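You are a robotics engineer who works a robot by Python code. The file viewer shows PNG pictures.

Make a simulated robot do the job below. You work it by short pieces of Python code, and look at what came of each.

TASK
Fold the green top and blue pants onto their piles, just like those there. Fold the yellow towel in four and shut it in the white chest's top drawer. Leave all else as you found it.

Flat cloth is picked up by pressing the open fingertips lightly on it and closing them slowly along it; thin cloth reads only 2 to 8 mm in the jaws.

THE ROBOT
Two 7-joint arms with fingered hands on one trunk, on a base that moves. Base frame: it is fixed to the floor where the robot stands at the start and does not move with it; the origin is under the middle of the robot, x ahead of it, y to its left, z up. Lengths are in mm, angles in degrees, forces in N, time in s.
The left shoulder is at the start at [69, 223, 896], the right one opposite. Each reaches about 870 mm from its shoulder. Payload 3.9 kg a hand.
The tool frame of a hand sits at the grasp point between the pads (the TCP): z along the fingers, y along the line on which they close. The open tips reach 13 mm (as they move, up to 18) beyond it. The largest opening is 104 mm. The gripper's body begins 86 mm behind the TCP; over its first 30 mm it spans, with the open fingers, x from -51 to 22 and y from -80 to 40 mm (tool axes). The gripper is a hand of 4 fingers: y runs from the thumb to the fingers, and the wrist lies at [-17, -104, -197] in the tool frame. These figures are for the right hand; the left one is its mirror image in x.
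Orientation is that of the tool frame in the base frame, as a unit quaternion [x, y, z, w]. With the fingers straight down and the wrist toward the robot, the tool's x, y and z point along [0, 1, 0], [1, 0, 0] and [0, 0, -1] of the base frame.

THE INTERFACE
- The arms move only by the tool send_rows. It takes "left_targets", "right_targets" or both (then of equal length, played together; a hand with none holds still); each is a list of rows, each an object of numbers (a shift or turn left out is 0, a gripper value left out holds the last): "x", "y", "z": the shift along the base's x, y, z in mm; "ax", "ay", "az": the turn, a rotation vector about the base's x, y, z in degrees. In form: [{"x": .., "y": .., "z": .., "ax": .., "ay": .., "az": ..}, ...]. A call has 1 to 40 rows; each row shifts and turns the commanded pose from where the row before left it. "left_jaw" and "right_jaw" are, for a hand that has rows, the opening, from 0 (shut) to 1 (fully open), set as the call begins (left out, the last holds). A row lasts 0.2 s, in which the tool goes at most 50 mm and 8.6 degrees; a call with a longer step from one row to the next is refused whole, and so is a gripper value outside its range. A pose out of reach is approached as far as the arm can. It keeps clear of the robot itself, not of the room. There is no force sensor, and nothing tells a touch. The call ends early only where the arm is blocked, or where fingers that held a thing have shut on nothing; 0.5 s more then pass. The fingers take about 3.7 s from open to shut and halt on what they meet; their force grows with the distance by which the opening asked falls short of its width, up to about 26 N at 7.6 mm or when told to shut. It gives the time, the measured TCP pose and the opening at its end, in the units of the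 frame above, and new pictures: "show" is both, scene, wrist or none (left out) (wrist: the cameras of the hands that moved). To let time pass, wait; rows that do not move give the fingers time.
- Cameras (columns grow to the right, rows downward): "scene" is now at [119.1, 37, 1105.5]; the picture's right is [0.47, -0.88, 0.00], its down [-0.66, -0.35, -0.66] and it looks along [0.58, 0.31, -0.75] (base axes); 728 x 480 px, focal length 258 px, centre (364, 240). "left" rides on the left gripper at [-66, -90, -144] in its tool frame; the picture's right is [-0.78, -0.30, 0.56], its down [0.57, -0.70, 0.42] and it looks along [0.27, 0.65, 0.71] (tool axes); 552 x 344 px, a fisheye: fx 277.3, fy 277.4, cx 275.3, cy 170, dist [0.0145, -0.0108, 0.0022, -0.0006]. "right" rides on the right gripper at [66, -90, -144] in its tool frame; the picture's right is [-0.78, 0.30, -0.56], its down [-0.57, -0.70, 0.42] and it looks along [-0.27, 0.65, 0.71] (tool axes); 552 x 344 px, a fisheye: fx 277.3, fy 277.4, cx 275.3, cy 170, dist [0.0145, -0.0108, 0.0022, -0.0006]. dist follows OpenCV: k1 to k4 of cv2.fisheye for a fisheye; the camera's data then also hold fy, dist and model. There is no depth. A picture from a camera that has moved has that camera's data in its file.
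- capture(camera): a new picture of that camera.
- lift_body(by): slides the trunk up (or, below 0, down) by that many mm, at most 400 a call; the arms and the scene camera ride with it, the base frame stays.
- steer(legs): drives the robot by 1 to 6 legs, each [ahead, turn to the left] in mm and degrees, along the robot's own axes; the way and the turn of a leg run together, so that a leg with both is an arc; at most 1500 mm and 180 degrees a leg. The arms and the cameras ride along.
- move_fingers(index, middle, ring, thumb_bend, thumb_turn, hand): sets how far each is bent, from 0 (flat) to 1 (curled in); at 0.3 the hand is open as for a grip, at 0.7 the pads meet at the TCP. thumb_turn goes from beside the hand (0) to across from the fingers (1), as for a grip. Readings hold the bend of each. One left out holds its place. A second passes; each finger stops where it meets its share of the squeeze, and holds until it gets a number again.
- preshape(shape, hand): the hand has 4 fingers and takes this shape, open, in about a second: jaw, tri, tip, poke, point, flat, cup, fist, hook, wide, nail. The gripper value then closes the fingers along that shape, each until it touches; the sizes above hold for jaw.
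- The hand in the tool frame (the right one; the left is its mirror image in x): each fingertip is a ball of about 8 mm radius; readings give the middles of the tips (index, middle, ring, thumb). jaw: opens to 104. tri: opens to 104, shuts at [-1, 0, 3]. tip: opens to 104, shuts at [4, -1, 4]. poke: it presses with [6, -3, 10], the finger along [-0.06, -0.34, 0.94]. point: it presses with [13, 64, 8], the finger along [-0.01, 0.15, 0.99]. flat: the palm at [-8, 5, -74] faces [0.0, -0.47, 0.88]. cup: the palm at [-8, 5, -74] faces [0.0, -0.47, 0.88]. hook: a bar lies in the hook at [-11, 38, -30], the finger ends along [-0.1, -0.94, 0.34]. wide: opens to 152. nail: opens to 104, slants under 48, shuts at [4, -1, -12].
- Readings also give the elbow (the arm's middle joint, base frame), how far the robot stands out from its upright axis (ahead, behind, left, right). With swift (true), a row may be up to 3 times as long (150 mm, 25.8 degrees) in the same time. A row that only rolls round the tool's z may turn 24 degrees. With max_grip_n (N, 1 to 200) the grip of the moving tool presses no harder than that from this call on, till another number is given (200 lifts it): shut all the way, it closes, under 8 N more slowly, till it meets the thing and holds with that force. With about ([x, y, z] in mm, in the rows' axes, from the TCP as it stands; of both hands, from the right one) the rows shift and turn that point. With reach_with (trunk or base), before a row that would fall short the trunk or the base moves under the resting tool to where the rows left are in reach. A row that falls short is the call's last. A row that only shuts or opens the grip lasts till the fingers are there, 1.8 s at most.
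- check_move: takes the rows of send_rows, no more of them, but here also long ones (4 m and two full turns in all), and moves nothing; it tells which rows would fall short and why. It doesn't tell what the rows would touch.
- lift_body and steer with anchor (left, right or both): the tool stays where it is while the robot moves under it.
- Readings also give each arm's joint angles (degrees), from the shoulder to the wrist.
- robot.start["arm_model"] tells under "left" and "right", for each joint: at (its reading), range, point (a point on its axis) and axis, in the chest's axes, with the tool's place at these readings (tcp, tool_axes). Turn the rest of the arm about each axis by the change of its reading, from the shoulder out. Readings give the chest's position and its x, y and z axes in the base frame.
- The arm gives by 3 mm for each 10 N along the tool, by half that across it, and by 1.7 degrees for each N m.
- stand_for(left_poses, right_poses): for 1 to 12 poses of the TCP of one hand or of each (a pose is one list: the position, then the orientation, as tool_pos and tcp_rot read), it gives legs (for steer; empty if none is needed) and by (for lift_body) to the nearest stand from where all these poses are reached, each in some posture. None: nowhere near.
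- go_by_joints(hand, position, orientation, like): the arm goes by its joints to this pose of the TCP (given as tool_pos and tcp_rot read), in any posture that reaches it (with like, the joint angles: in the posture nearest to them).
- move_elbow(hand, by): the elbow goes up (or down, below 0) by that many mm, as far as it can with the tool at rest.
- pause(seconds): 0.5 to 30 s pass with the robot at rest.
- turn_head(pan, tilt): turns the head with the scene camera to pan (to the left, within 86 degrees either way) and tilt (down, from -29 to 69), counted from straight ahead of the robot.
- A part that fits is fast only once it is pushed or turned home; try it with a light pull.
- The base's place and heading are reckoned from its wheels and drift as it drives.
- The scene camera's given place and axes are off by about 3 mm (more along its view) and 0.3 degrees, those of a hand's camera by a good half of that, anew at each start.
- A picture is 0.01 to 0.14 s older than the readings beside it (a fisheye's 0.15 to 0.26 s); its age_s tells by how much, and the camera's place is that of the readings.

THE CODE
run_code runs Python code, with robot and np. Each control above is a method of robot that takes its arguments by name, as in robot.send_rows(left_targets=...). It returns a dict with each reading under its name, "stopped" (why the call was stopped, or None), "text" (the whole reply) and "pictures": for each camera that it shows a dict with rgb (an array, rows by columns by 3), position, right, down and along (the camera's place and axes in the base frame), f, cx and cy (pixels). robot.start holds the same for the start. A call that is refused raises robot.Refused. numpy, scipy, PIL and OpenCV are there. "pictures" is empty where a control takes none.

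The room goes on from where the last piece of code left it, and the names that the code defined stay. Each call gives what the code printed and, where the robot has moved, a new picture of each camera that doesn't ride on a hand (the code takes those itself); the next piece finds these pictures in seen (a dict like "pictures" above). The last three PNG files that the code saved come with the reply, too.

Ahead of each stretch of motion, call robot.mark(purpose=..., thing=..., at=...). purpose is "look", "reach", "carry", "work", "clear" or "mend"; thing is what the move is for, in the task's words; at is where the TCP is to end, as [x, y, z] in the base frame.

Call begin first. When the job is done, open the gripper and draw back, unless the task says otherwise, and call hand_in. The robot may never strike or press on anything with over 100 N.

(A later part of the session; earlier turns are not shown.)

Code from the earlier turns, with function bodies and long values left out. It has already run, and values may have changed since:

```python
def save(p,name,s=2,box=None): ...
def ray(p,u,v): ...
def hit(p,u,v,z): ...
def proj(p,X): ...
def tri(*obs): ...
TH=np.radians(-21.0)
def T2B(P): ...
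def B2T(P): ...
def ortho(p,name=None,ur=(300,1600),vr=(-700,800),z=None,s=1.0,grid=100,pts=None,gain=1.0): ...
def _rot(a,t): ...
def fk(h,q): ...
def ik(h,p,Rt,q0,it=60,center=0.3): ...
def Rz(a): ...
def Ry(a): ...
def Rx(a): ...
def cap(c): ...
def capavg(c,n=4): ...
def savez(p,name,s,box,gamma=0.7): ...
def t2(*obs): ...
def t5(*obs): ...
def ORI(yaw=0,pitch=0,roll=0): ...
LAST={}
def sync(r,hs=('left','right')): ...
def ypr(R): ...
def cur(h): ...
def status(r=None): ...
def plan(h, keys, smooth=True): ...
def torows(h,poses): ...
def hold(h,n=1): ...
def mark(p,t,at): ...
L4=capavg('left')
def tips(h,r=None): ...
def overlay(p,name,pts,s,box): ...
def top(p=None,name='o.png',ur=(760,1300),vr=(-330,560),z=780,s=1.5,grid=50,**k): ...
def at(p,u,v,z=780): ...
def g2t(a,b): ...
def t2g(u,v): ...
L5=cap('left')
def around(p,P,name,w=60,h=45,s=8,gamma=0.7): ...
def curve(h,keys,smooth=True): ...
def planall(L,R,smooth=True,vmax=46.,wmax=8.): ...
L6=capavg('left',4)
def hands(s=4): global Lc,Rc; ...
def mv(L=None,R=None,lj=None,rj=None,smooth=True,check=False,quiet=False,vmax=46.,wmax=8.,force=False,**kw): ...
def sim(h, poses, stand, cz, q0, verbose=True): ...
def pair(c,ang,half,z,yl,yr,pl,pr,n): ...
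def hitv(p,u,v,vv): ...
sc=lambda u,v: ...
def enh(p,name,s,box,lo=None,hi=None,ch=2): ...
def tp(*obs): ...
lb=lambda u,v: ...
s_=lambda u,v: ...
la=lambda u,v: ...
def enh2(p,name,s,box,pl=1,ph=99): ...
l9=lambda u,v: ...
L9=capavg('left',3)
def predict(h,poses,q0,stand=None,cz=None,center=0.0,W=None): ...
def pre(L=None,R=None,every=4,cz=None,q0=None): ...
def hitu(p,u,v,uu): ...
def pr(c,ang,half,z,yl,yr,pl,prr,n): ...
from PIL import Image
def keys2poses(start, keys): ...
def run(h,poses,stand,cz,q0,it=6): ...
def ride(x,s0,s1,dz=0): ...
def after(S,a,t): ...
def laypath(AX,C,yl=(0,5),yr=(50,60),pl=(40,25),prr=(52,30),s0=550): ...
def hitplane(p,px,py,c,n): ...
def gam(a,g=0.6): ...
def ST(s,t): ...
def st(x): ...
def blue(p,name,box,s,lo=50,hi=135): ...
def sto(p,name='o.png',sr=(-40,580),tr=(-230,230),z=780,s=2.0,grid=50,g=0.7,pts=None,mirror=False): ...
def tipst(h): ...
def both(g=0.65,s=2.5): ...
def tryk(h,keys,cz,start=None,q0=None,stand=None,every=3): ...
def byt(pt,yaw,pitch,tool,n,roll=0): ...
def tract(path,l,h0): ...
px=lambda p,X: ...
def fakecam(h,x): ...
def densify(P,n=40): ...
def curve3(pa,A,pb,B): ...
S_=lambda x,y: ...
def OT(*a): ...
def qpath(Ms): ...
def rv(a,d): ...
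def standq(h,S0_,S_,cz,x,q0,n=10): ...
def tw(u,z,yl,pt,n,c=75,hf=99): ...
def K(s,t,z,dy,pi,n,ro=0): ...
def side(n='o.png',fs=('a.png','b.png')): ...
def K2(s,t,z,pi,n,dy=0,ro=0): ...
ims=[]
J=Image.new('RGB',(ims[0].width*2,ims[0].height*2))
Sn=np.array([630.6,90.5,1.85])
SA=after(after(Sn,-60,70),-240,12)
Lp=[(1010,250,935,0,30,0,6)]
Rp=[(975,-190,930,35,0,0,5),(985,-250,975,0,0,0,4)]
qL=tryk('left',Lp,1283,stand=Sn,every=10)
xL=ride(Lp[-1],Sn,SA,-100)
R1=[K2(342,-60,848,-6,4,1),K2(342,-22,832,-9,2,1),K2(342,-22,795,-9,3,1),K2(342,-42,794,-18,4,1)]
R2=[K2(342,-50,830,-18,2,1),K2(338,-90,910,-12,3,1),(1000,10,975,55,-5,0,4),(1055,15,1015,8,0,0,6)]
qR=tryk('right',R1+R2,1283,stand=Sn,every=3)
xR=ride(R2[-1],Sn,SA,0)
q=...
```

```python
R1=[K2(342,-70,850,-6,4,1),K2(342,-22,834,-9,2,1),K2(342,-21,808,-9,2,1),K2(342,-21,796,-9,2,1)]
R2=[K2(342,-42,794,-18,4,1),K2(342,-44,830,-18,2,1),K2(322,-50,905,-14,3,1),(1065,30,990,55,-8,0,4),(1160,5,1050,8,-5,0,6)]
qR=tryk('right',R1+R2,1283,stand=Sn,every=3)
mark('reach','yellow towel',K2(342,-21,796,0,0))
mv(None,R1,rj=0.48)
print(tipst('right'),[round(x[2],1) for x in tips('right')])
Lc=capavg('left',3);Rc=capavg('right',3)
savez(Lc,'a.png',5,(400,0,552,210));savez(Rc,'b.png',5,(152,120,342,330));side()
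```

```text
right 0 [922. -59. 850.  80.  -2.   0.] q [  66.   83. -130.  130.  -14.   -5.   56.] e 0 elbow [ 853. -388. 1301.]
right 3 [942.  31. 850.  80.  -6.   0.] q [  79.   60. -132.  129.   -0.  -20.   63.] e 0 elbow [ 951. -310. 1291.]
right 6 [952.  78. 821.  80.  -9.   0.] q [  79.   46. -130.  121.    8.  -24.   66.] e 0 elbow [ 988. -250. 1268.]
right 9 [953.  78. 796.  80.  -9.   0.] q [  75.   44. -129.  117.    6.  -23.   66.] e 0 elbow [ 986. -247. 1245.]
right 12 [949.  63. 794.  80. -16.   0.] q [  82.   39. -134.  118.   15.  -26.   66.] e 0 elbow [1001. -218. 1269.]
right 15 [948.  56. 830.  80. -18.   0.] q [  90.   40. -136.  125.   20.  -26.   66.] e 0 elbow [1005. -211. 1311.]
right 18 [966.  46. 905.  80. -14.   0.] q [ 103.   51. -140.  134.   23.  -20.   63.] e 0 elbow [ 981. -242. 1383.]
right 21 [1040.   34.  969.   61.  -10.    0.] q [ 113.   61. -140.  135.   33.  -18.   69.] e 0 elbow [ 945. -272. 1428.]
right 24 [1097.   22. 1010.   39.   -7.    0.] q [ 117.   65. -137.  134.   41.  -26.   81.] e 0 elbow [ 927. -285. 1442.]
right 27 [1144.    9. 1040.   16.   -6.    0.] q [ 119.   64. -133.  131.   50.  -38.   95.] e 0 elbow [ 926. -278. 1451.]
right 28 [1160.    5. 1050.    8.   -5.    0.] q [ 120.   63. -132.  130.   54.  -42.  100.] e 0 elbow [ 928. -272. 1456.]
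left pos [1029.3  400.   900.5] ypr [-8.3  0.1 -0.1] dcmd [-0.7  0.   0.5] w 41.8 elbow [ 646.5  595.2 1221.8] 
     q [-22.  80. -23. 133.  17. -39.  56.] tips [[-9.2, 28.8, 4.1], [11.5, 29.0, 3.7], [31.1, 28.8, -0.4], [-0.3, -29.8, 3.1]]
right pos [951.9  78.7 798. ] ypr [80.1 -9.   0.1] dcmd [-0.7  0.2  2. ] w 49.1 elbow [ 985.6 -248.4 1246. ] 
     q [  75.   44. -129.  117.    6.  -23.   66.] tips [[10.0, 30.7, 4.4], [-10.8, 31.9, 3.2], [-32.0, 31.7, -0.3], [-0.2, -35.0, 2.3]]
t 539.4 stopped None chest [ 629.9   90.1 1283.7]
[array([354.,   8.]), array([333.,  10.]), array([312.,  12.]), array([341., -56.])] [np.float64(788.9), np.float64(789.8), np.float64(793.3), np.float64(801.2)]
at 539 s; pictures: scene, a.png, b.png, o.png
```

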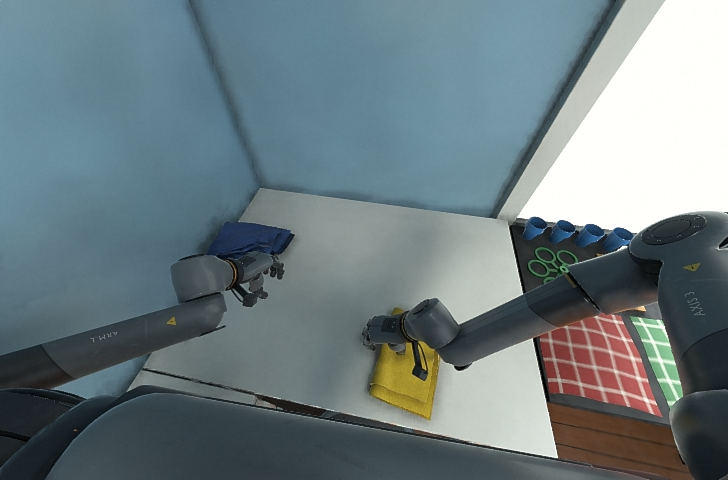

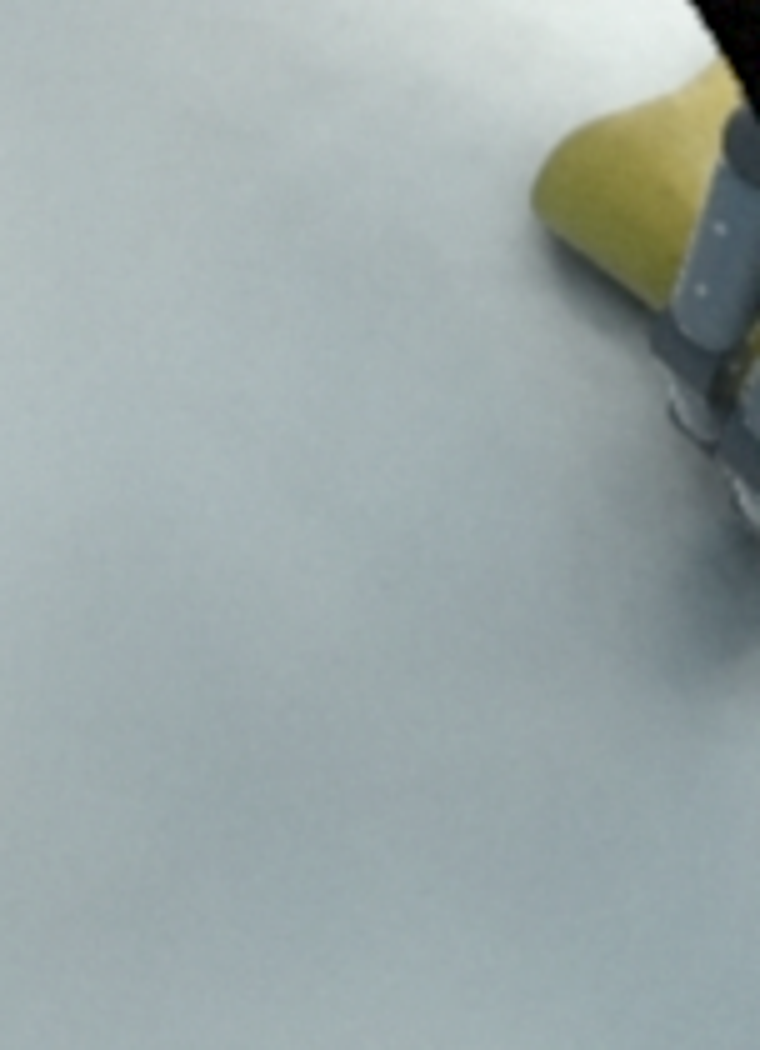

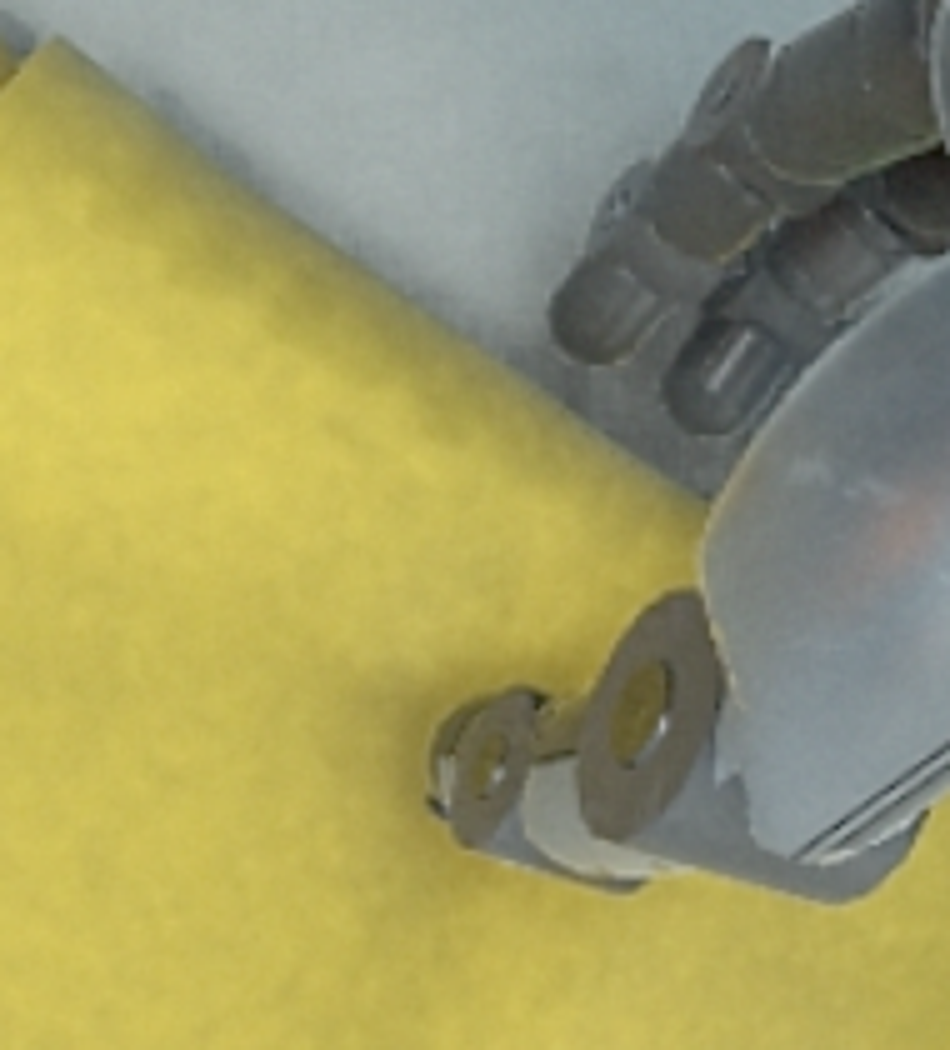

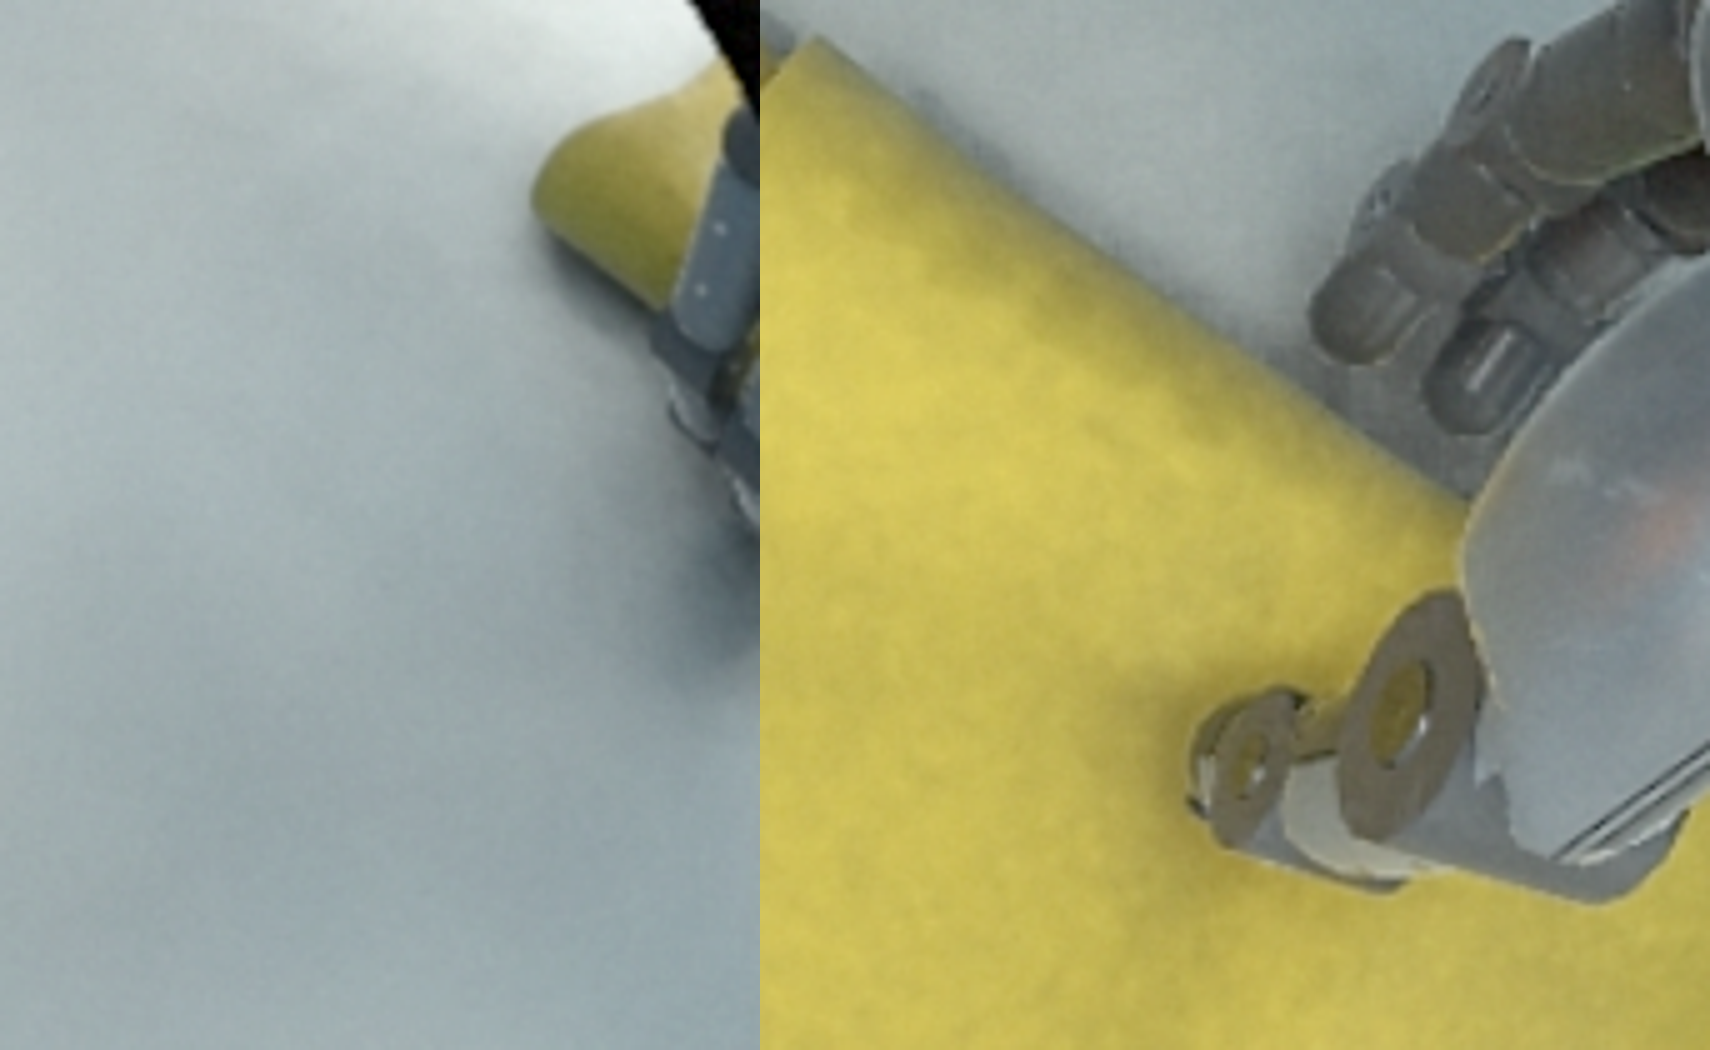

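```python
mv(None,[K2(342,-41,795,-18,8,1),K2(342,-41,795,-18,4,1)],rj=0,smooth=False)
print(tipst('right'),[round(x[2],1) for x in tips('right')])
Lc=capavg('left',3);Rc=capavg('right',3)
savez(Rc,'h.png',2.5,(0,0,552,344),0.9)
```

```text
left pos [1029.8  399.8  900.6] ypr [-8.3 -0.   0. ] dcmd [-0.2 -0.2  0.6] w 41.8 elbow [ 647.5  595.6 1222. ] 
     q [-22.  80. -23. 133.  17. -39.  56.] tips [[-9.2, 28.8, 4.1], [11.5, 29.0, 3.7], [31.1, 28.8, -0.4], [-0.3, -29.8, 3.1]]
right pos [947.8  58.4 796.7] ypr [ 80.1 -18.   -0.2] dcmd [-0.4 -0.6  1.7] w 1.8 elbow [1006.2 -204.9 1280. ] 
     q [  85.   37. -136.  119.   17.  -26.   67.] tips [[7.1, 4.4, 4.4], [-11.2, 5.1, 5.3], [-29.2, 1.0, -0.2], [-0.3, -21.1, 3.2]]
t 542.3 stopped None chest [ 630.2   90.1 1282.8]
[array([349., -39.]), array([331., -38.]), array([313., -39.]), array([341., -63.])] [np.float64(791.1), np.float64(790.1), np.float64(796.7), np.float64(800.2)]
at 542 s; pictures: scene, h.png
```

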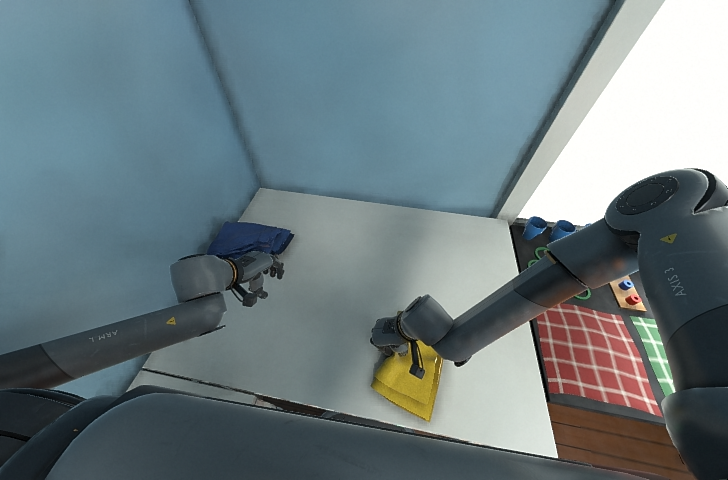

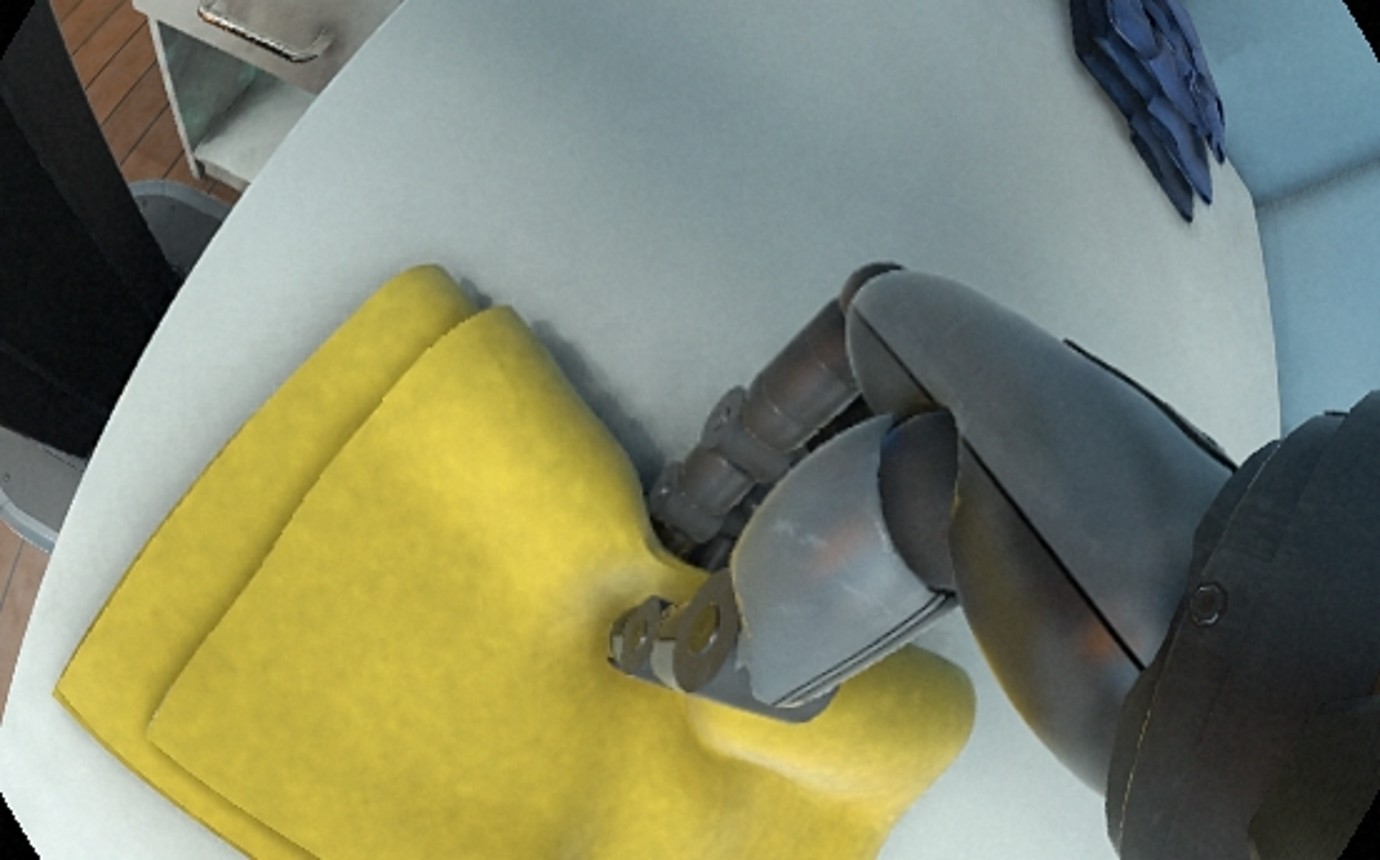

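```python
R=[K2(342,-42,825,-19,3,1),K2(325,-46,900,-19,4,1),(1060,35,985,58,-15,0,5),(1160,5,1055,8,-12,0,8)]
L=[(1030,390,905,-8,2,0,5),(1015,290,945,0,25,0,15)]
pre(L,R,every=5)
mark('carry','yellow towel',(1160,5,1055))
mv(L,R)
p=capavg('scene',3);Lc=capavg('left',3);Rc=capavg('right',3);both(0.8,2)
savez(p,'s.png',3,(250,120,600,400),0.8)
```

```text
left 0 [1030.   398.9  900.7] q [-22.  79. -23. 133.  17. -40.  56.] e 0 elbow [ 646.  595. 1220.]
left 5 [1029.9  386.9  906.4] q [-24.  77. -23. 135.  12. -40.  58.] e 0 elbow [ 639.  592. 1211.]
left 10 [1027.2  363.3  916.4] q [-27.  71. -24. 137.  -0. -42.  62.] e 0 elbow [ 619.  579. 1185.]
left 15 [1021.4  327.2  930.6] q [-30.  59. -28. 138. -20. -44.  66.] e 0 elbow [ 586.  548. 1142.]
left 19 [1015.  290.  945.] q [-33.  47. -34. 137. -43. -44.  72.] e 0 elbow [ 556.  504. 1105.]
right 0 [948.1  58.9 802.7] q [  86.   38. -135.  120.   20.  -27.   65.] e 0 elbow [1006. -205. 1285.]
right 5 [957.7  52.8 880.6] q [  98.   45. -134.  132.   33.  -27.   56.] e 0 elbow [ 996. -222. 1357.]
right 10 [1041.1   38.4  971.4] q [ 113.   57. -133.  134.   60.  -24.   48.] e 0 elbow [ 955. -254. 1431.]
right 15 [1117.1   20.8 1028.2] q [ 111.   66. -122.  130.   69.  -37.   61.] e 0 elbow [ 933. -288. 1428.]
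right 19 [1160.    5. 1055.] q [ 109.   66. -116.  126.   70.  -50.   83.] e 0 elbow [ 935. -290. 1422.]
left pos [1014.6  289.9  945.2] ypr [-0.1 25.2  0.1] dcmd [-0.4 -0.1  0.2] w 41.8 elbow [ 544.4  487.6 1097.9] 
     q [-35.  44. -32. 137. -42. -42.  68.] tips [[-9.2, 28.8, 4.1], [11.5, 29.0, 3.7], [31.1, 28.8, -0.4], [-0.3, -29.8, 3.1]]
right pos [1159.     3.8 1055.3] ypr [  7.9 -12.1   0.1] dcmd [-1.  -1.2  0.3] w 0.0 elbow [ 931.3 -274.4 1448. ] 
     q [ 117.   64. -124.  126.   71.  -45.   85.] tips [[7.4, 0.7, 4.1], [-11.2, 5.3, 6.6], [-30.6, 2.9, 1.1], [-6.6, -18.3, 2.8]]
t 546.8 stopped None chest [ 630.4   90.1 1282.4]
at 548 s; pictures: scene, h.png, s.png
```

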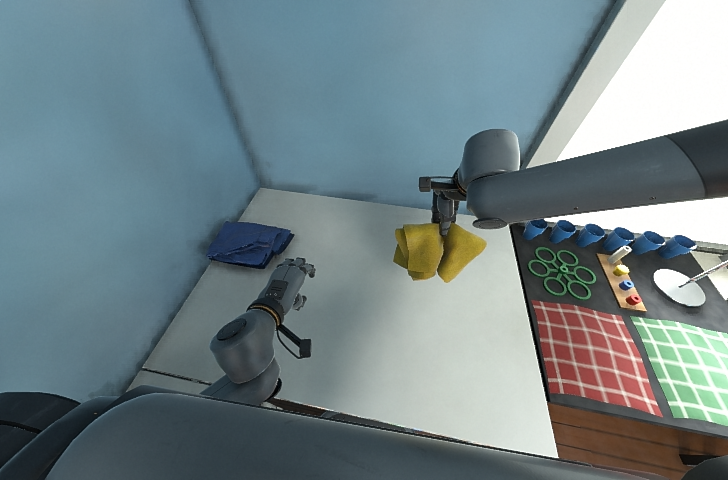

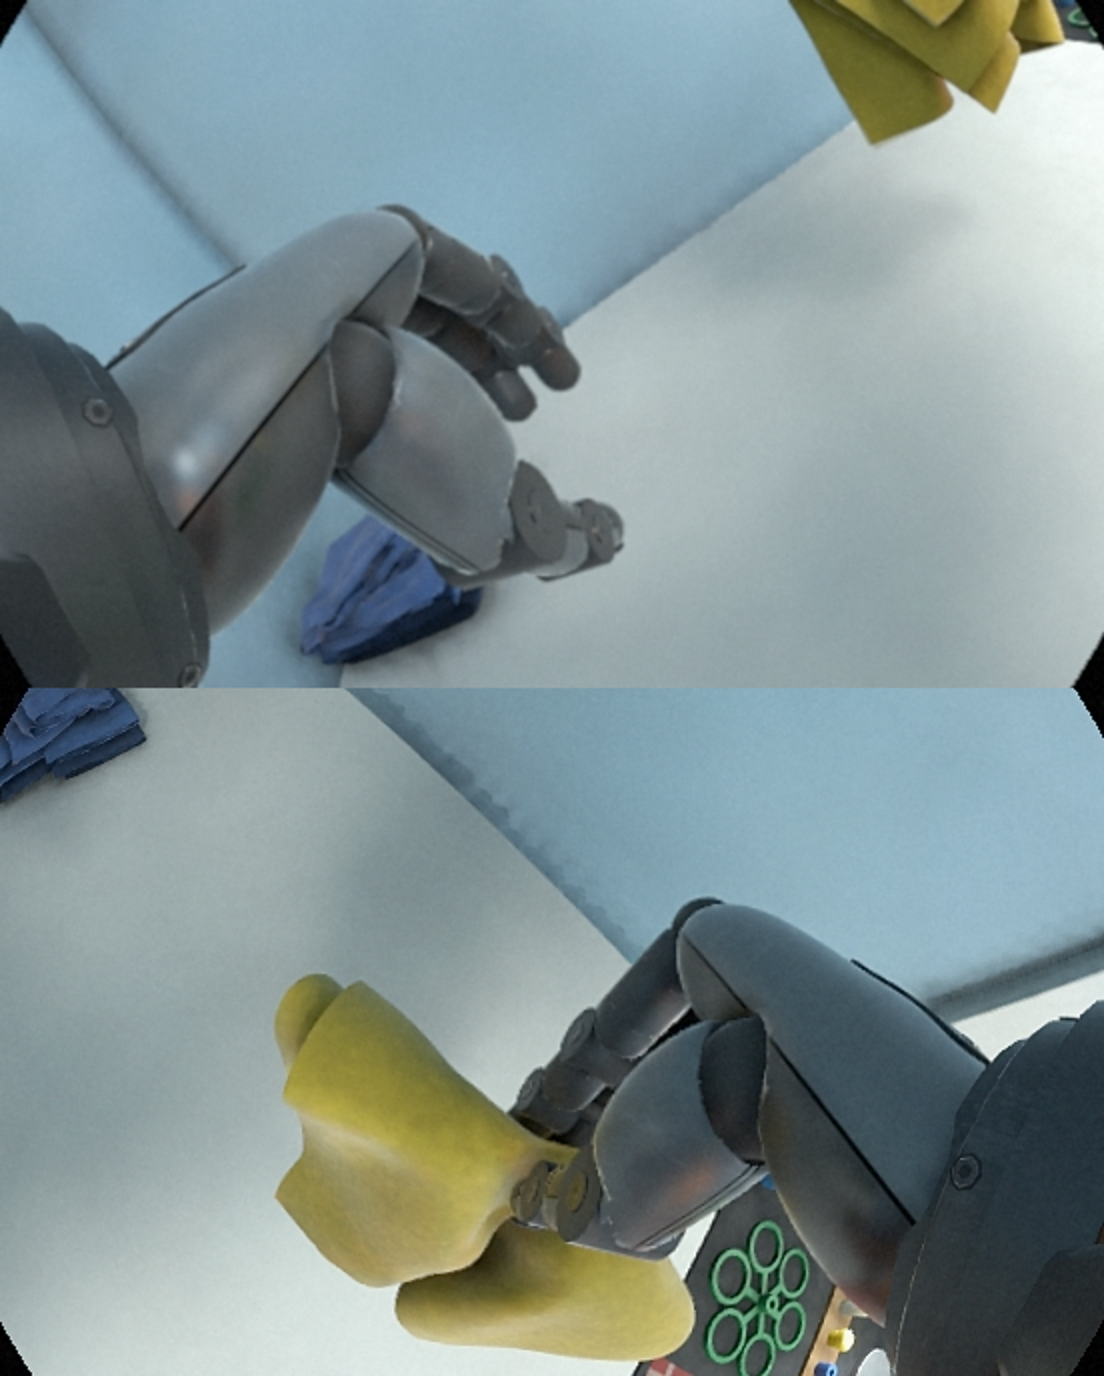

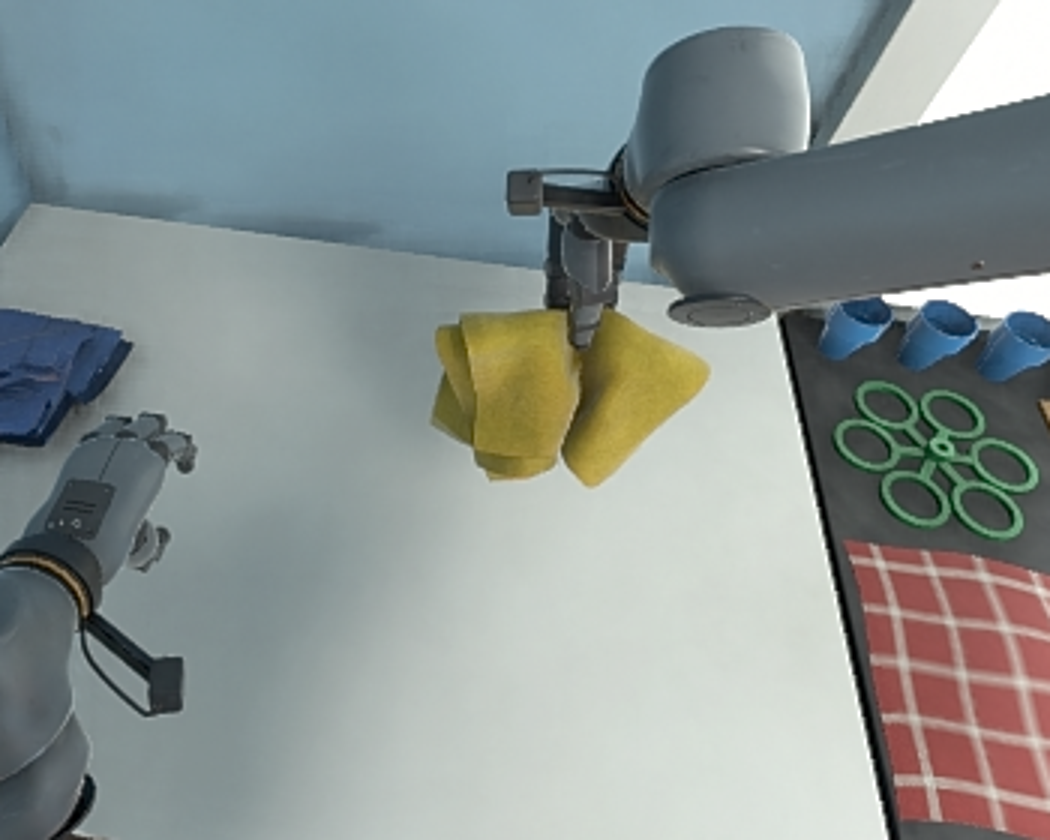

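```python
mark('carry','yellow towel',ride(cur('right'),Sn,SA))
r=robot.steer(legs=[[-60,70],[-235,12]]);sync(r);status(r);print(r['text'][:300])
def standnow():
    c=B2T(LAST['chest position']);a=LAST['chest axes'][0];return np.array([c[0],c[1],np.degrees(np.arctan2(a[1],a[0])-TH)])
print(standnow())
p=capavg('scene',3);Lc=capavg('left',3);Rc=capavg('right',3);both(0.8,2)
savez(p,'s.png',2,(0,0,728,480),0.8)
```

```text
left pos [797.2 467.2 944.6] ypr [35.7 25.3 -0.1] dcmd [0. 0. 0.] w 41.8 elbow [ 299.8  352.  1098. ] 
     q [-35.  44. -32. 137. -42. -42.  68.] tips [[-9.2, 28.8, 4.1], [11.5, 29.0, 3.7], [31.1, 28.8, -0.4], [-0.3, -29.8, 3.1]]
right pos [1082.   318.8 1054.7] ypr [ 43.8 -12.1  -0. ] dcmd [0. 0. 0.] w 0.0 elbow [1059.8  -40.  1447.1] 
     q [ 117.   64. -124.  126.   71.  -45.   85.] tips [[6.8, 3.3, 4.2], [-10.6, 6.5, 7.5], [-28.6, 0.8, 0.9], [-3.3, -19.5, 3.2]]
t 554.8 stopped stopped in leg 1: the robot was blocked (the scanner: something stands in the base's way); the commanded pose is now the measured one chest [ 602.7   80.  1282.6]
t: 554.8
left_tool_pos: [911.7, 150.5, 944.6]
left_tcp_rot: [0.596, 0.773, 0.173, 0.134]
left_grip_width: 41.8
left_shape: jaw
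left_bend: [0.54, 0.54, 0.54, 0.55, 1.0]
left_fingertips: [[-9.2, 28.8, 4.1], [11.5, 29.0, 3.7], [31.1, 28.8, -0.4], [-0.3, -29.8, 3.1]]
left_joint angles: [-35.0, 43.6, -32
[602.7  80.   37.6]
at 555 s; pictures: scene, h.png, s.png
```

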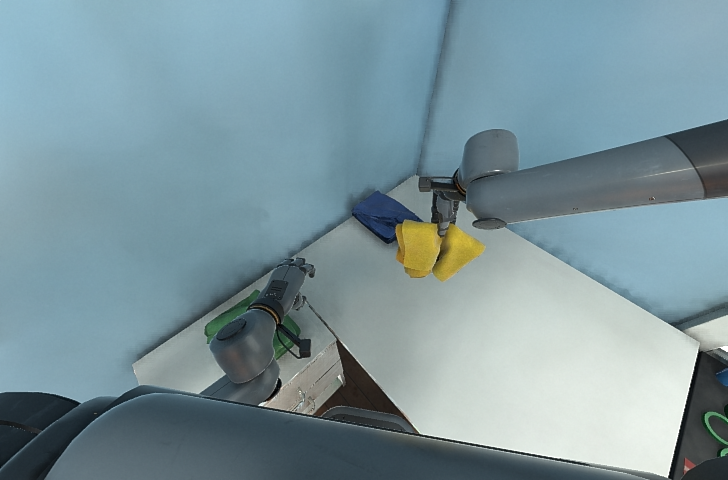

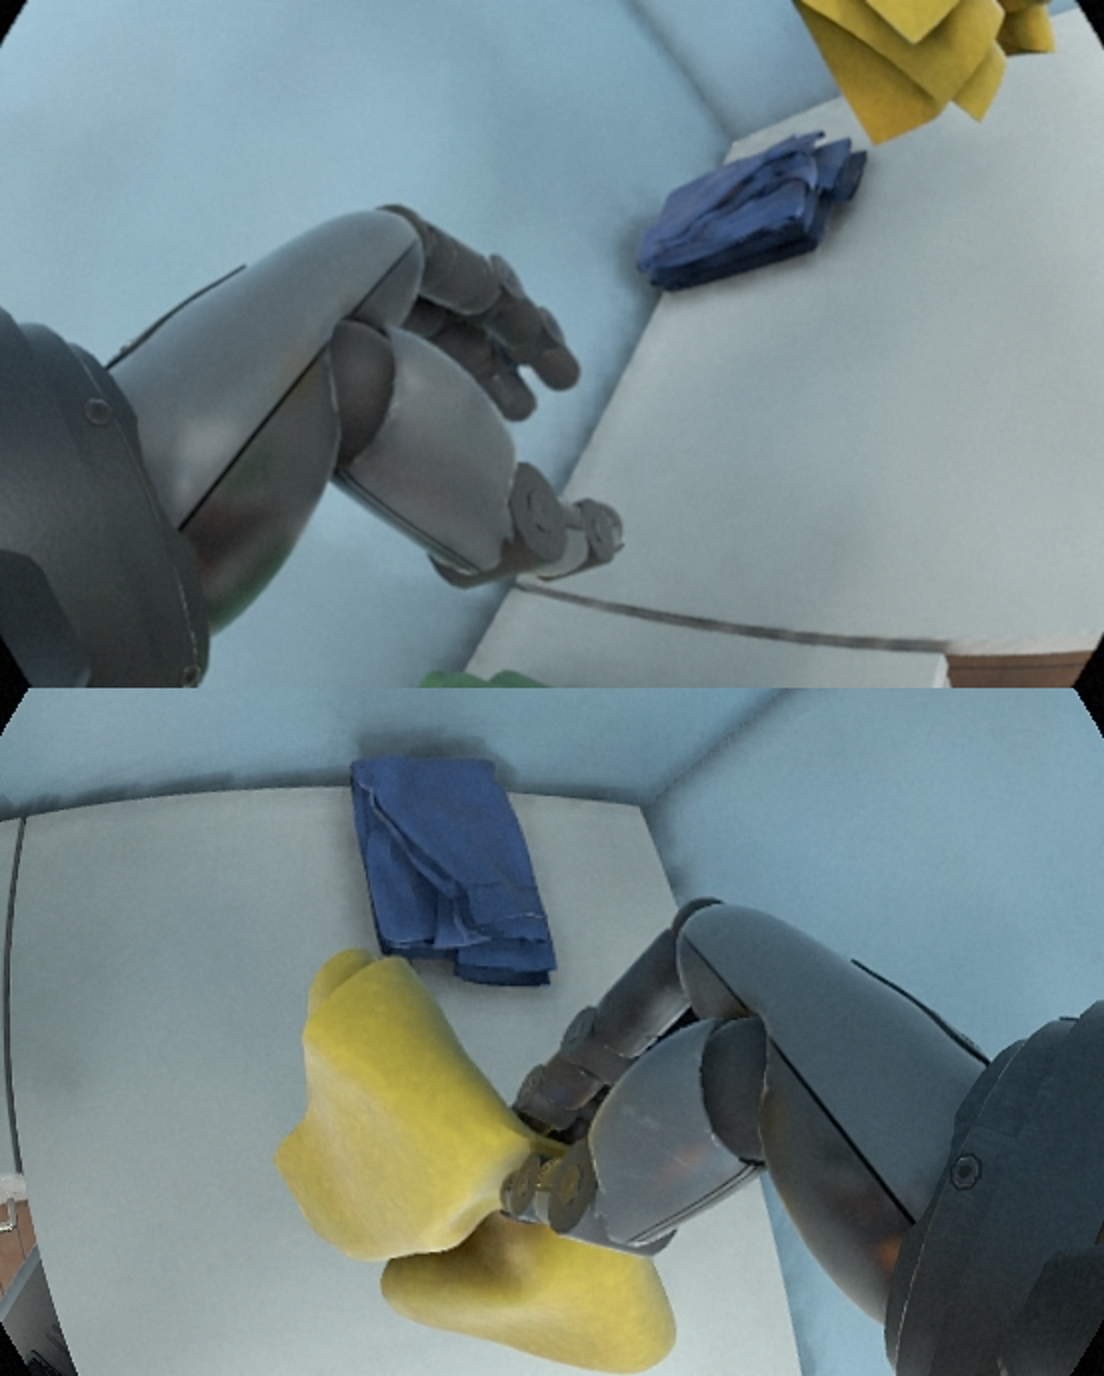

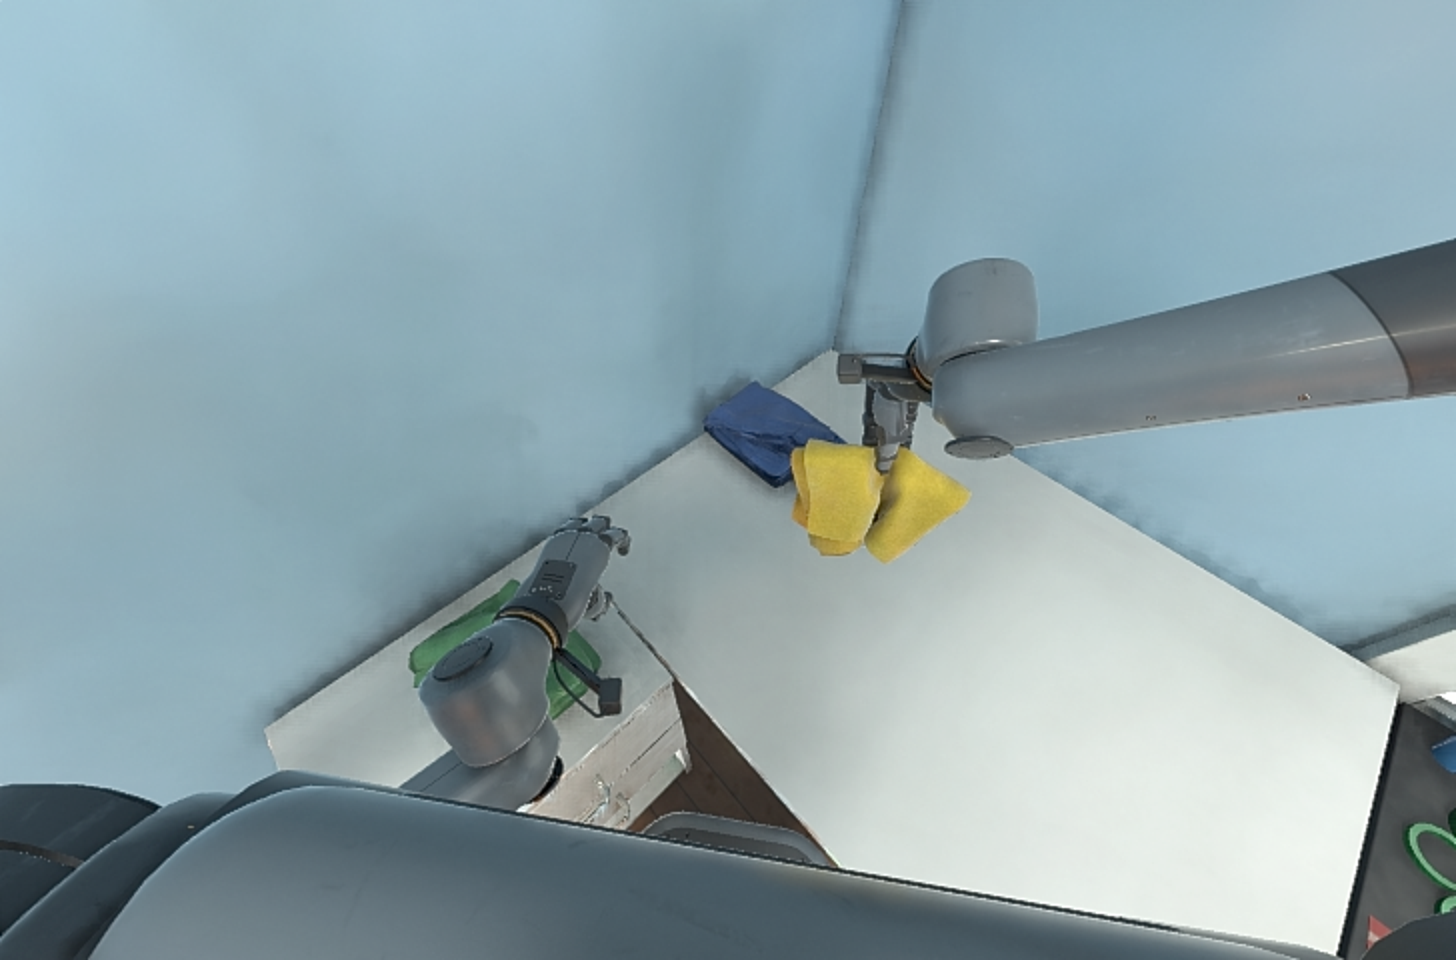

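```python
savez(Rc,'a.png',6,(200,170,360,320),0.9)
S=standnow();legs=[[-75,6],[-60,39],[-150,3]]
for a,t in legs: S=after(S,a,t);print(S)
mark('carry','yellow towel',ride(cur('right'),standnow(),S))
r=robot.steer(legs=legs);sync(r);status(r)
print(standnow())
p=capavg('scene',3);Lc=capavg('left',3);Rc=capavg('right',3)
savez(Rc,'b.png',6,(200,170,360,320),0.9);side();both(0.8,2)
savez(p,'s.png',2,(0,0,728,480),0.8)
```

```text
[545.8  31.2  43.6]
[519.2 -21.3  82.6]
[ 503.8 -170.5   85.6]
left pos [350.2 241.3 944.8] ypr [82.9 25.2  0. ] dcmd [0. 0. 0.] w 41.8 elbow [  97.2 -202.7 1097.9] 
     q [-35.  44. -32. 137. -42. -42.  68.] tips [[-9.2, 28.8, 4.1], [11.5, 29.0, 3.7], [31.1, 28.8, -0.4], [-0.3, -29.8, 3.1]]
right pos [ 652.4  349.5 1054.2] ypr [ 90.8 -12.   -0. ] dcmd [0. 0. 0.] w 0.0 elbow [ 900.7   90.  1446.7] 
     q [ 117.   64. -124.  126.   71.  -45.   86.] tips [[6.6, 3.6, 3.0], [-10.9, 5.5, 5.9], [-28.3, -2.3, -0.5], [1.6, -18.6, 4.1]]
t 559.5 stopped None chest [ 502.  -164.5 1282.6]
[ 502.  -164.5   84.8]
at 562 s; pictures: scene, o.png, h.png, s.png
```

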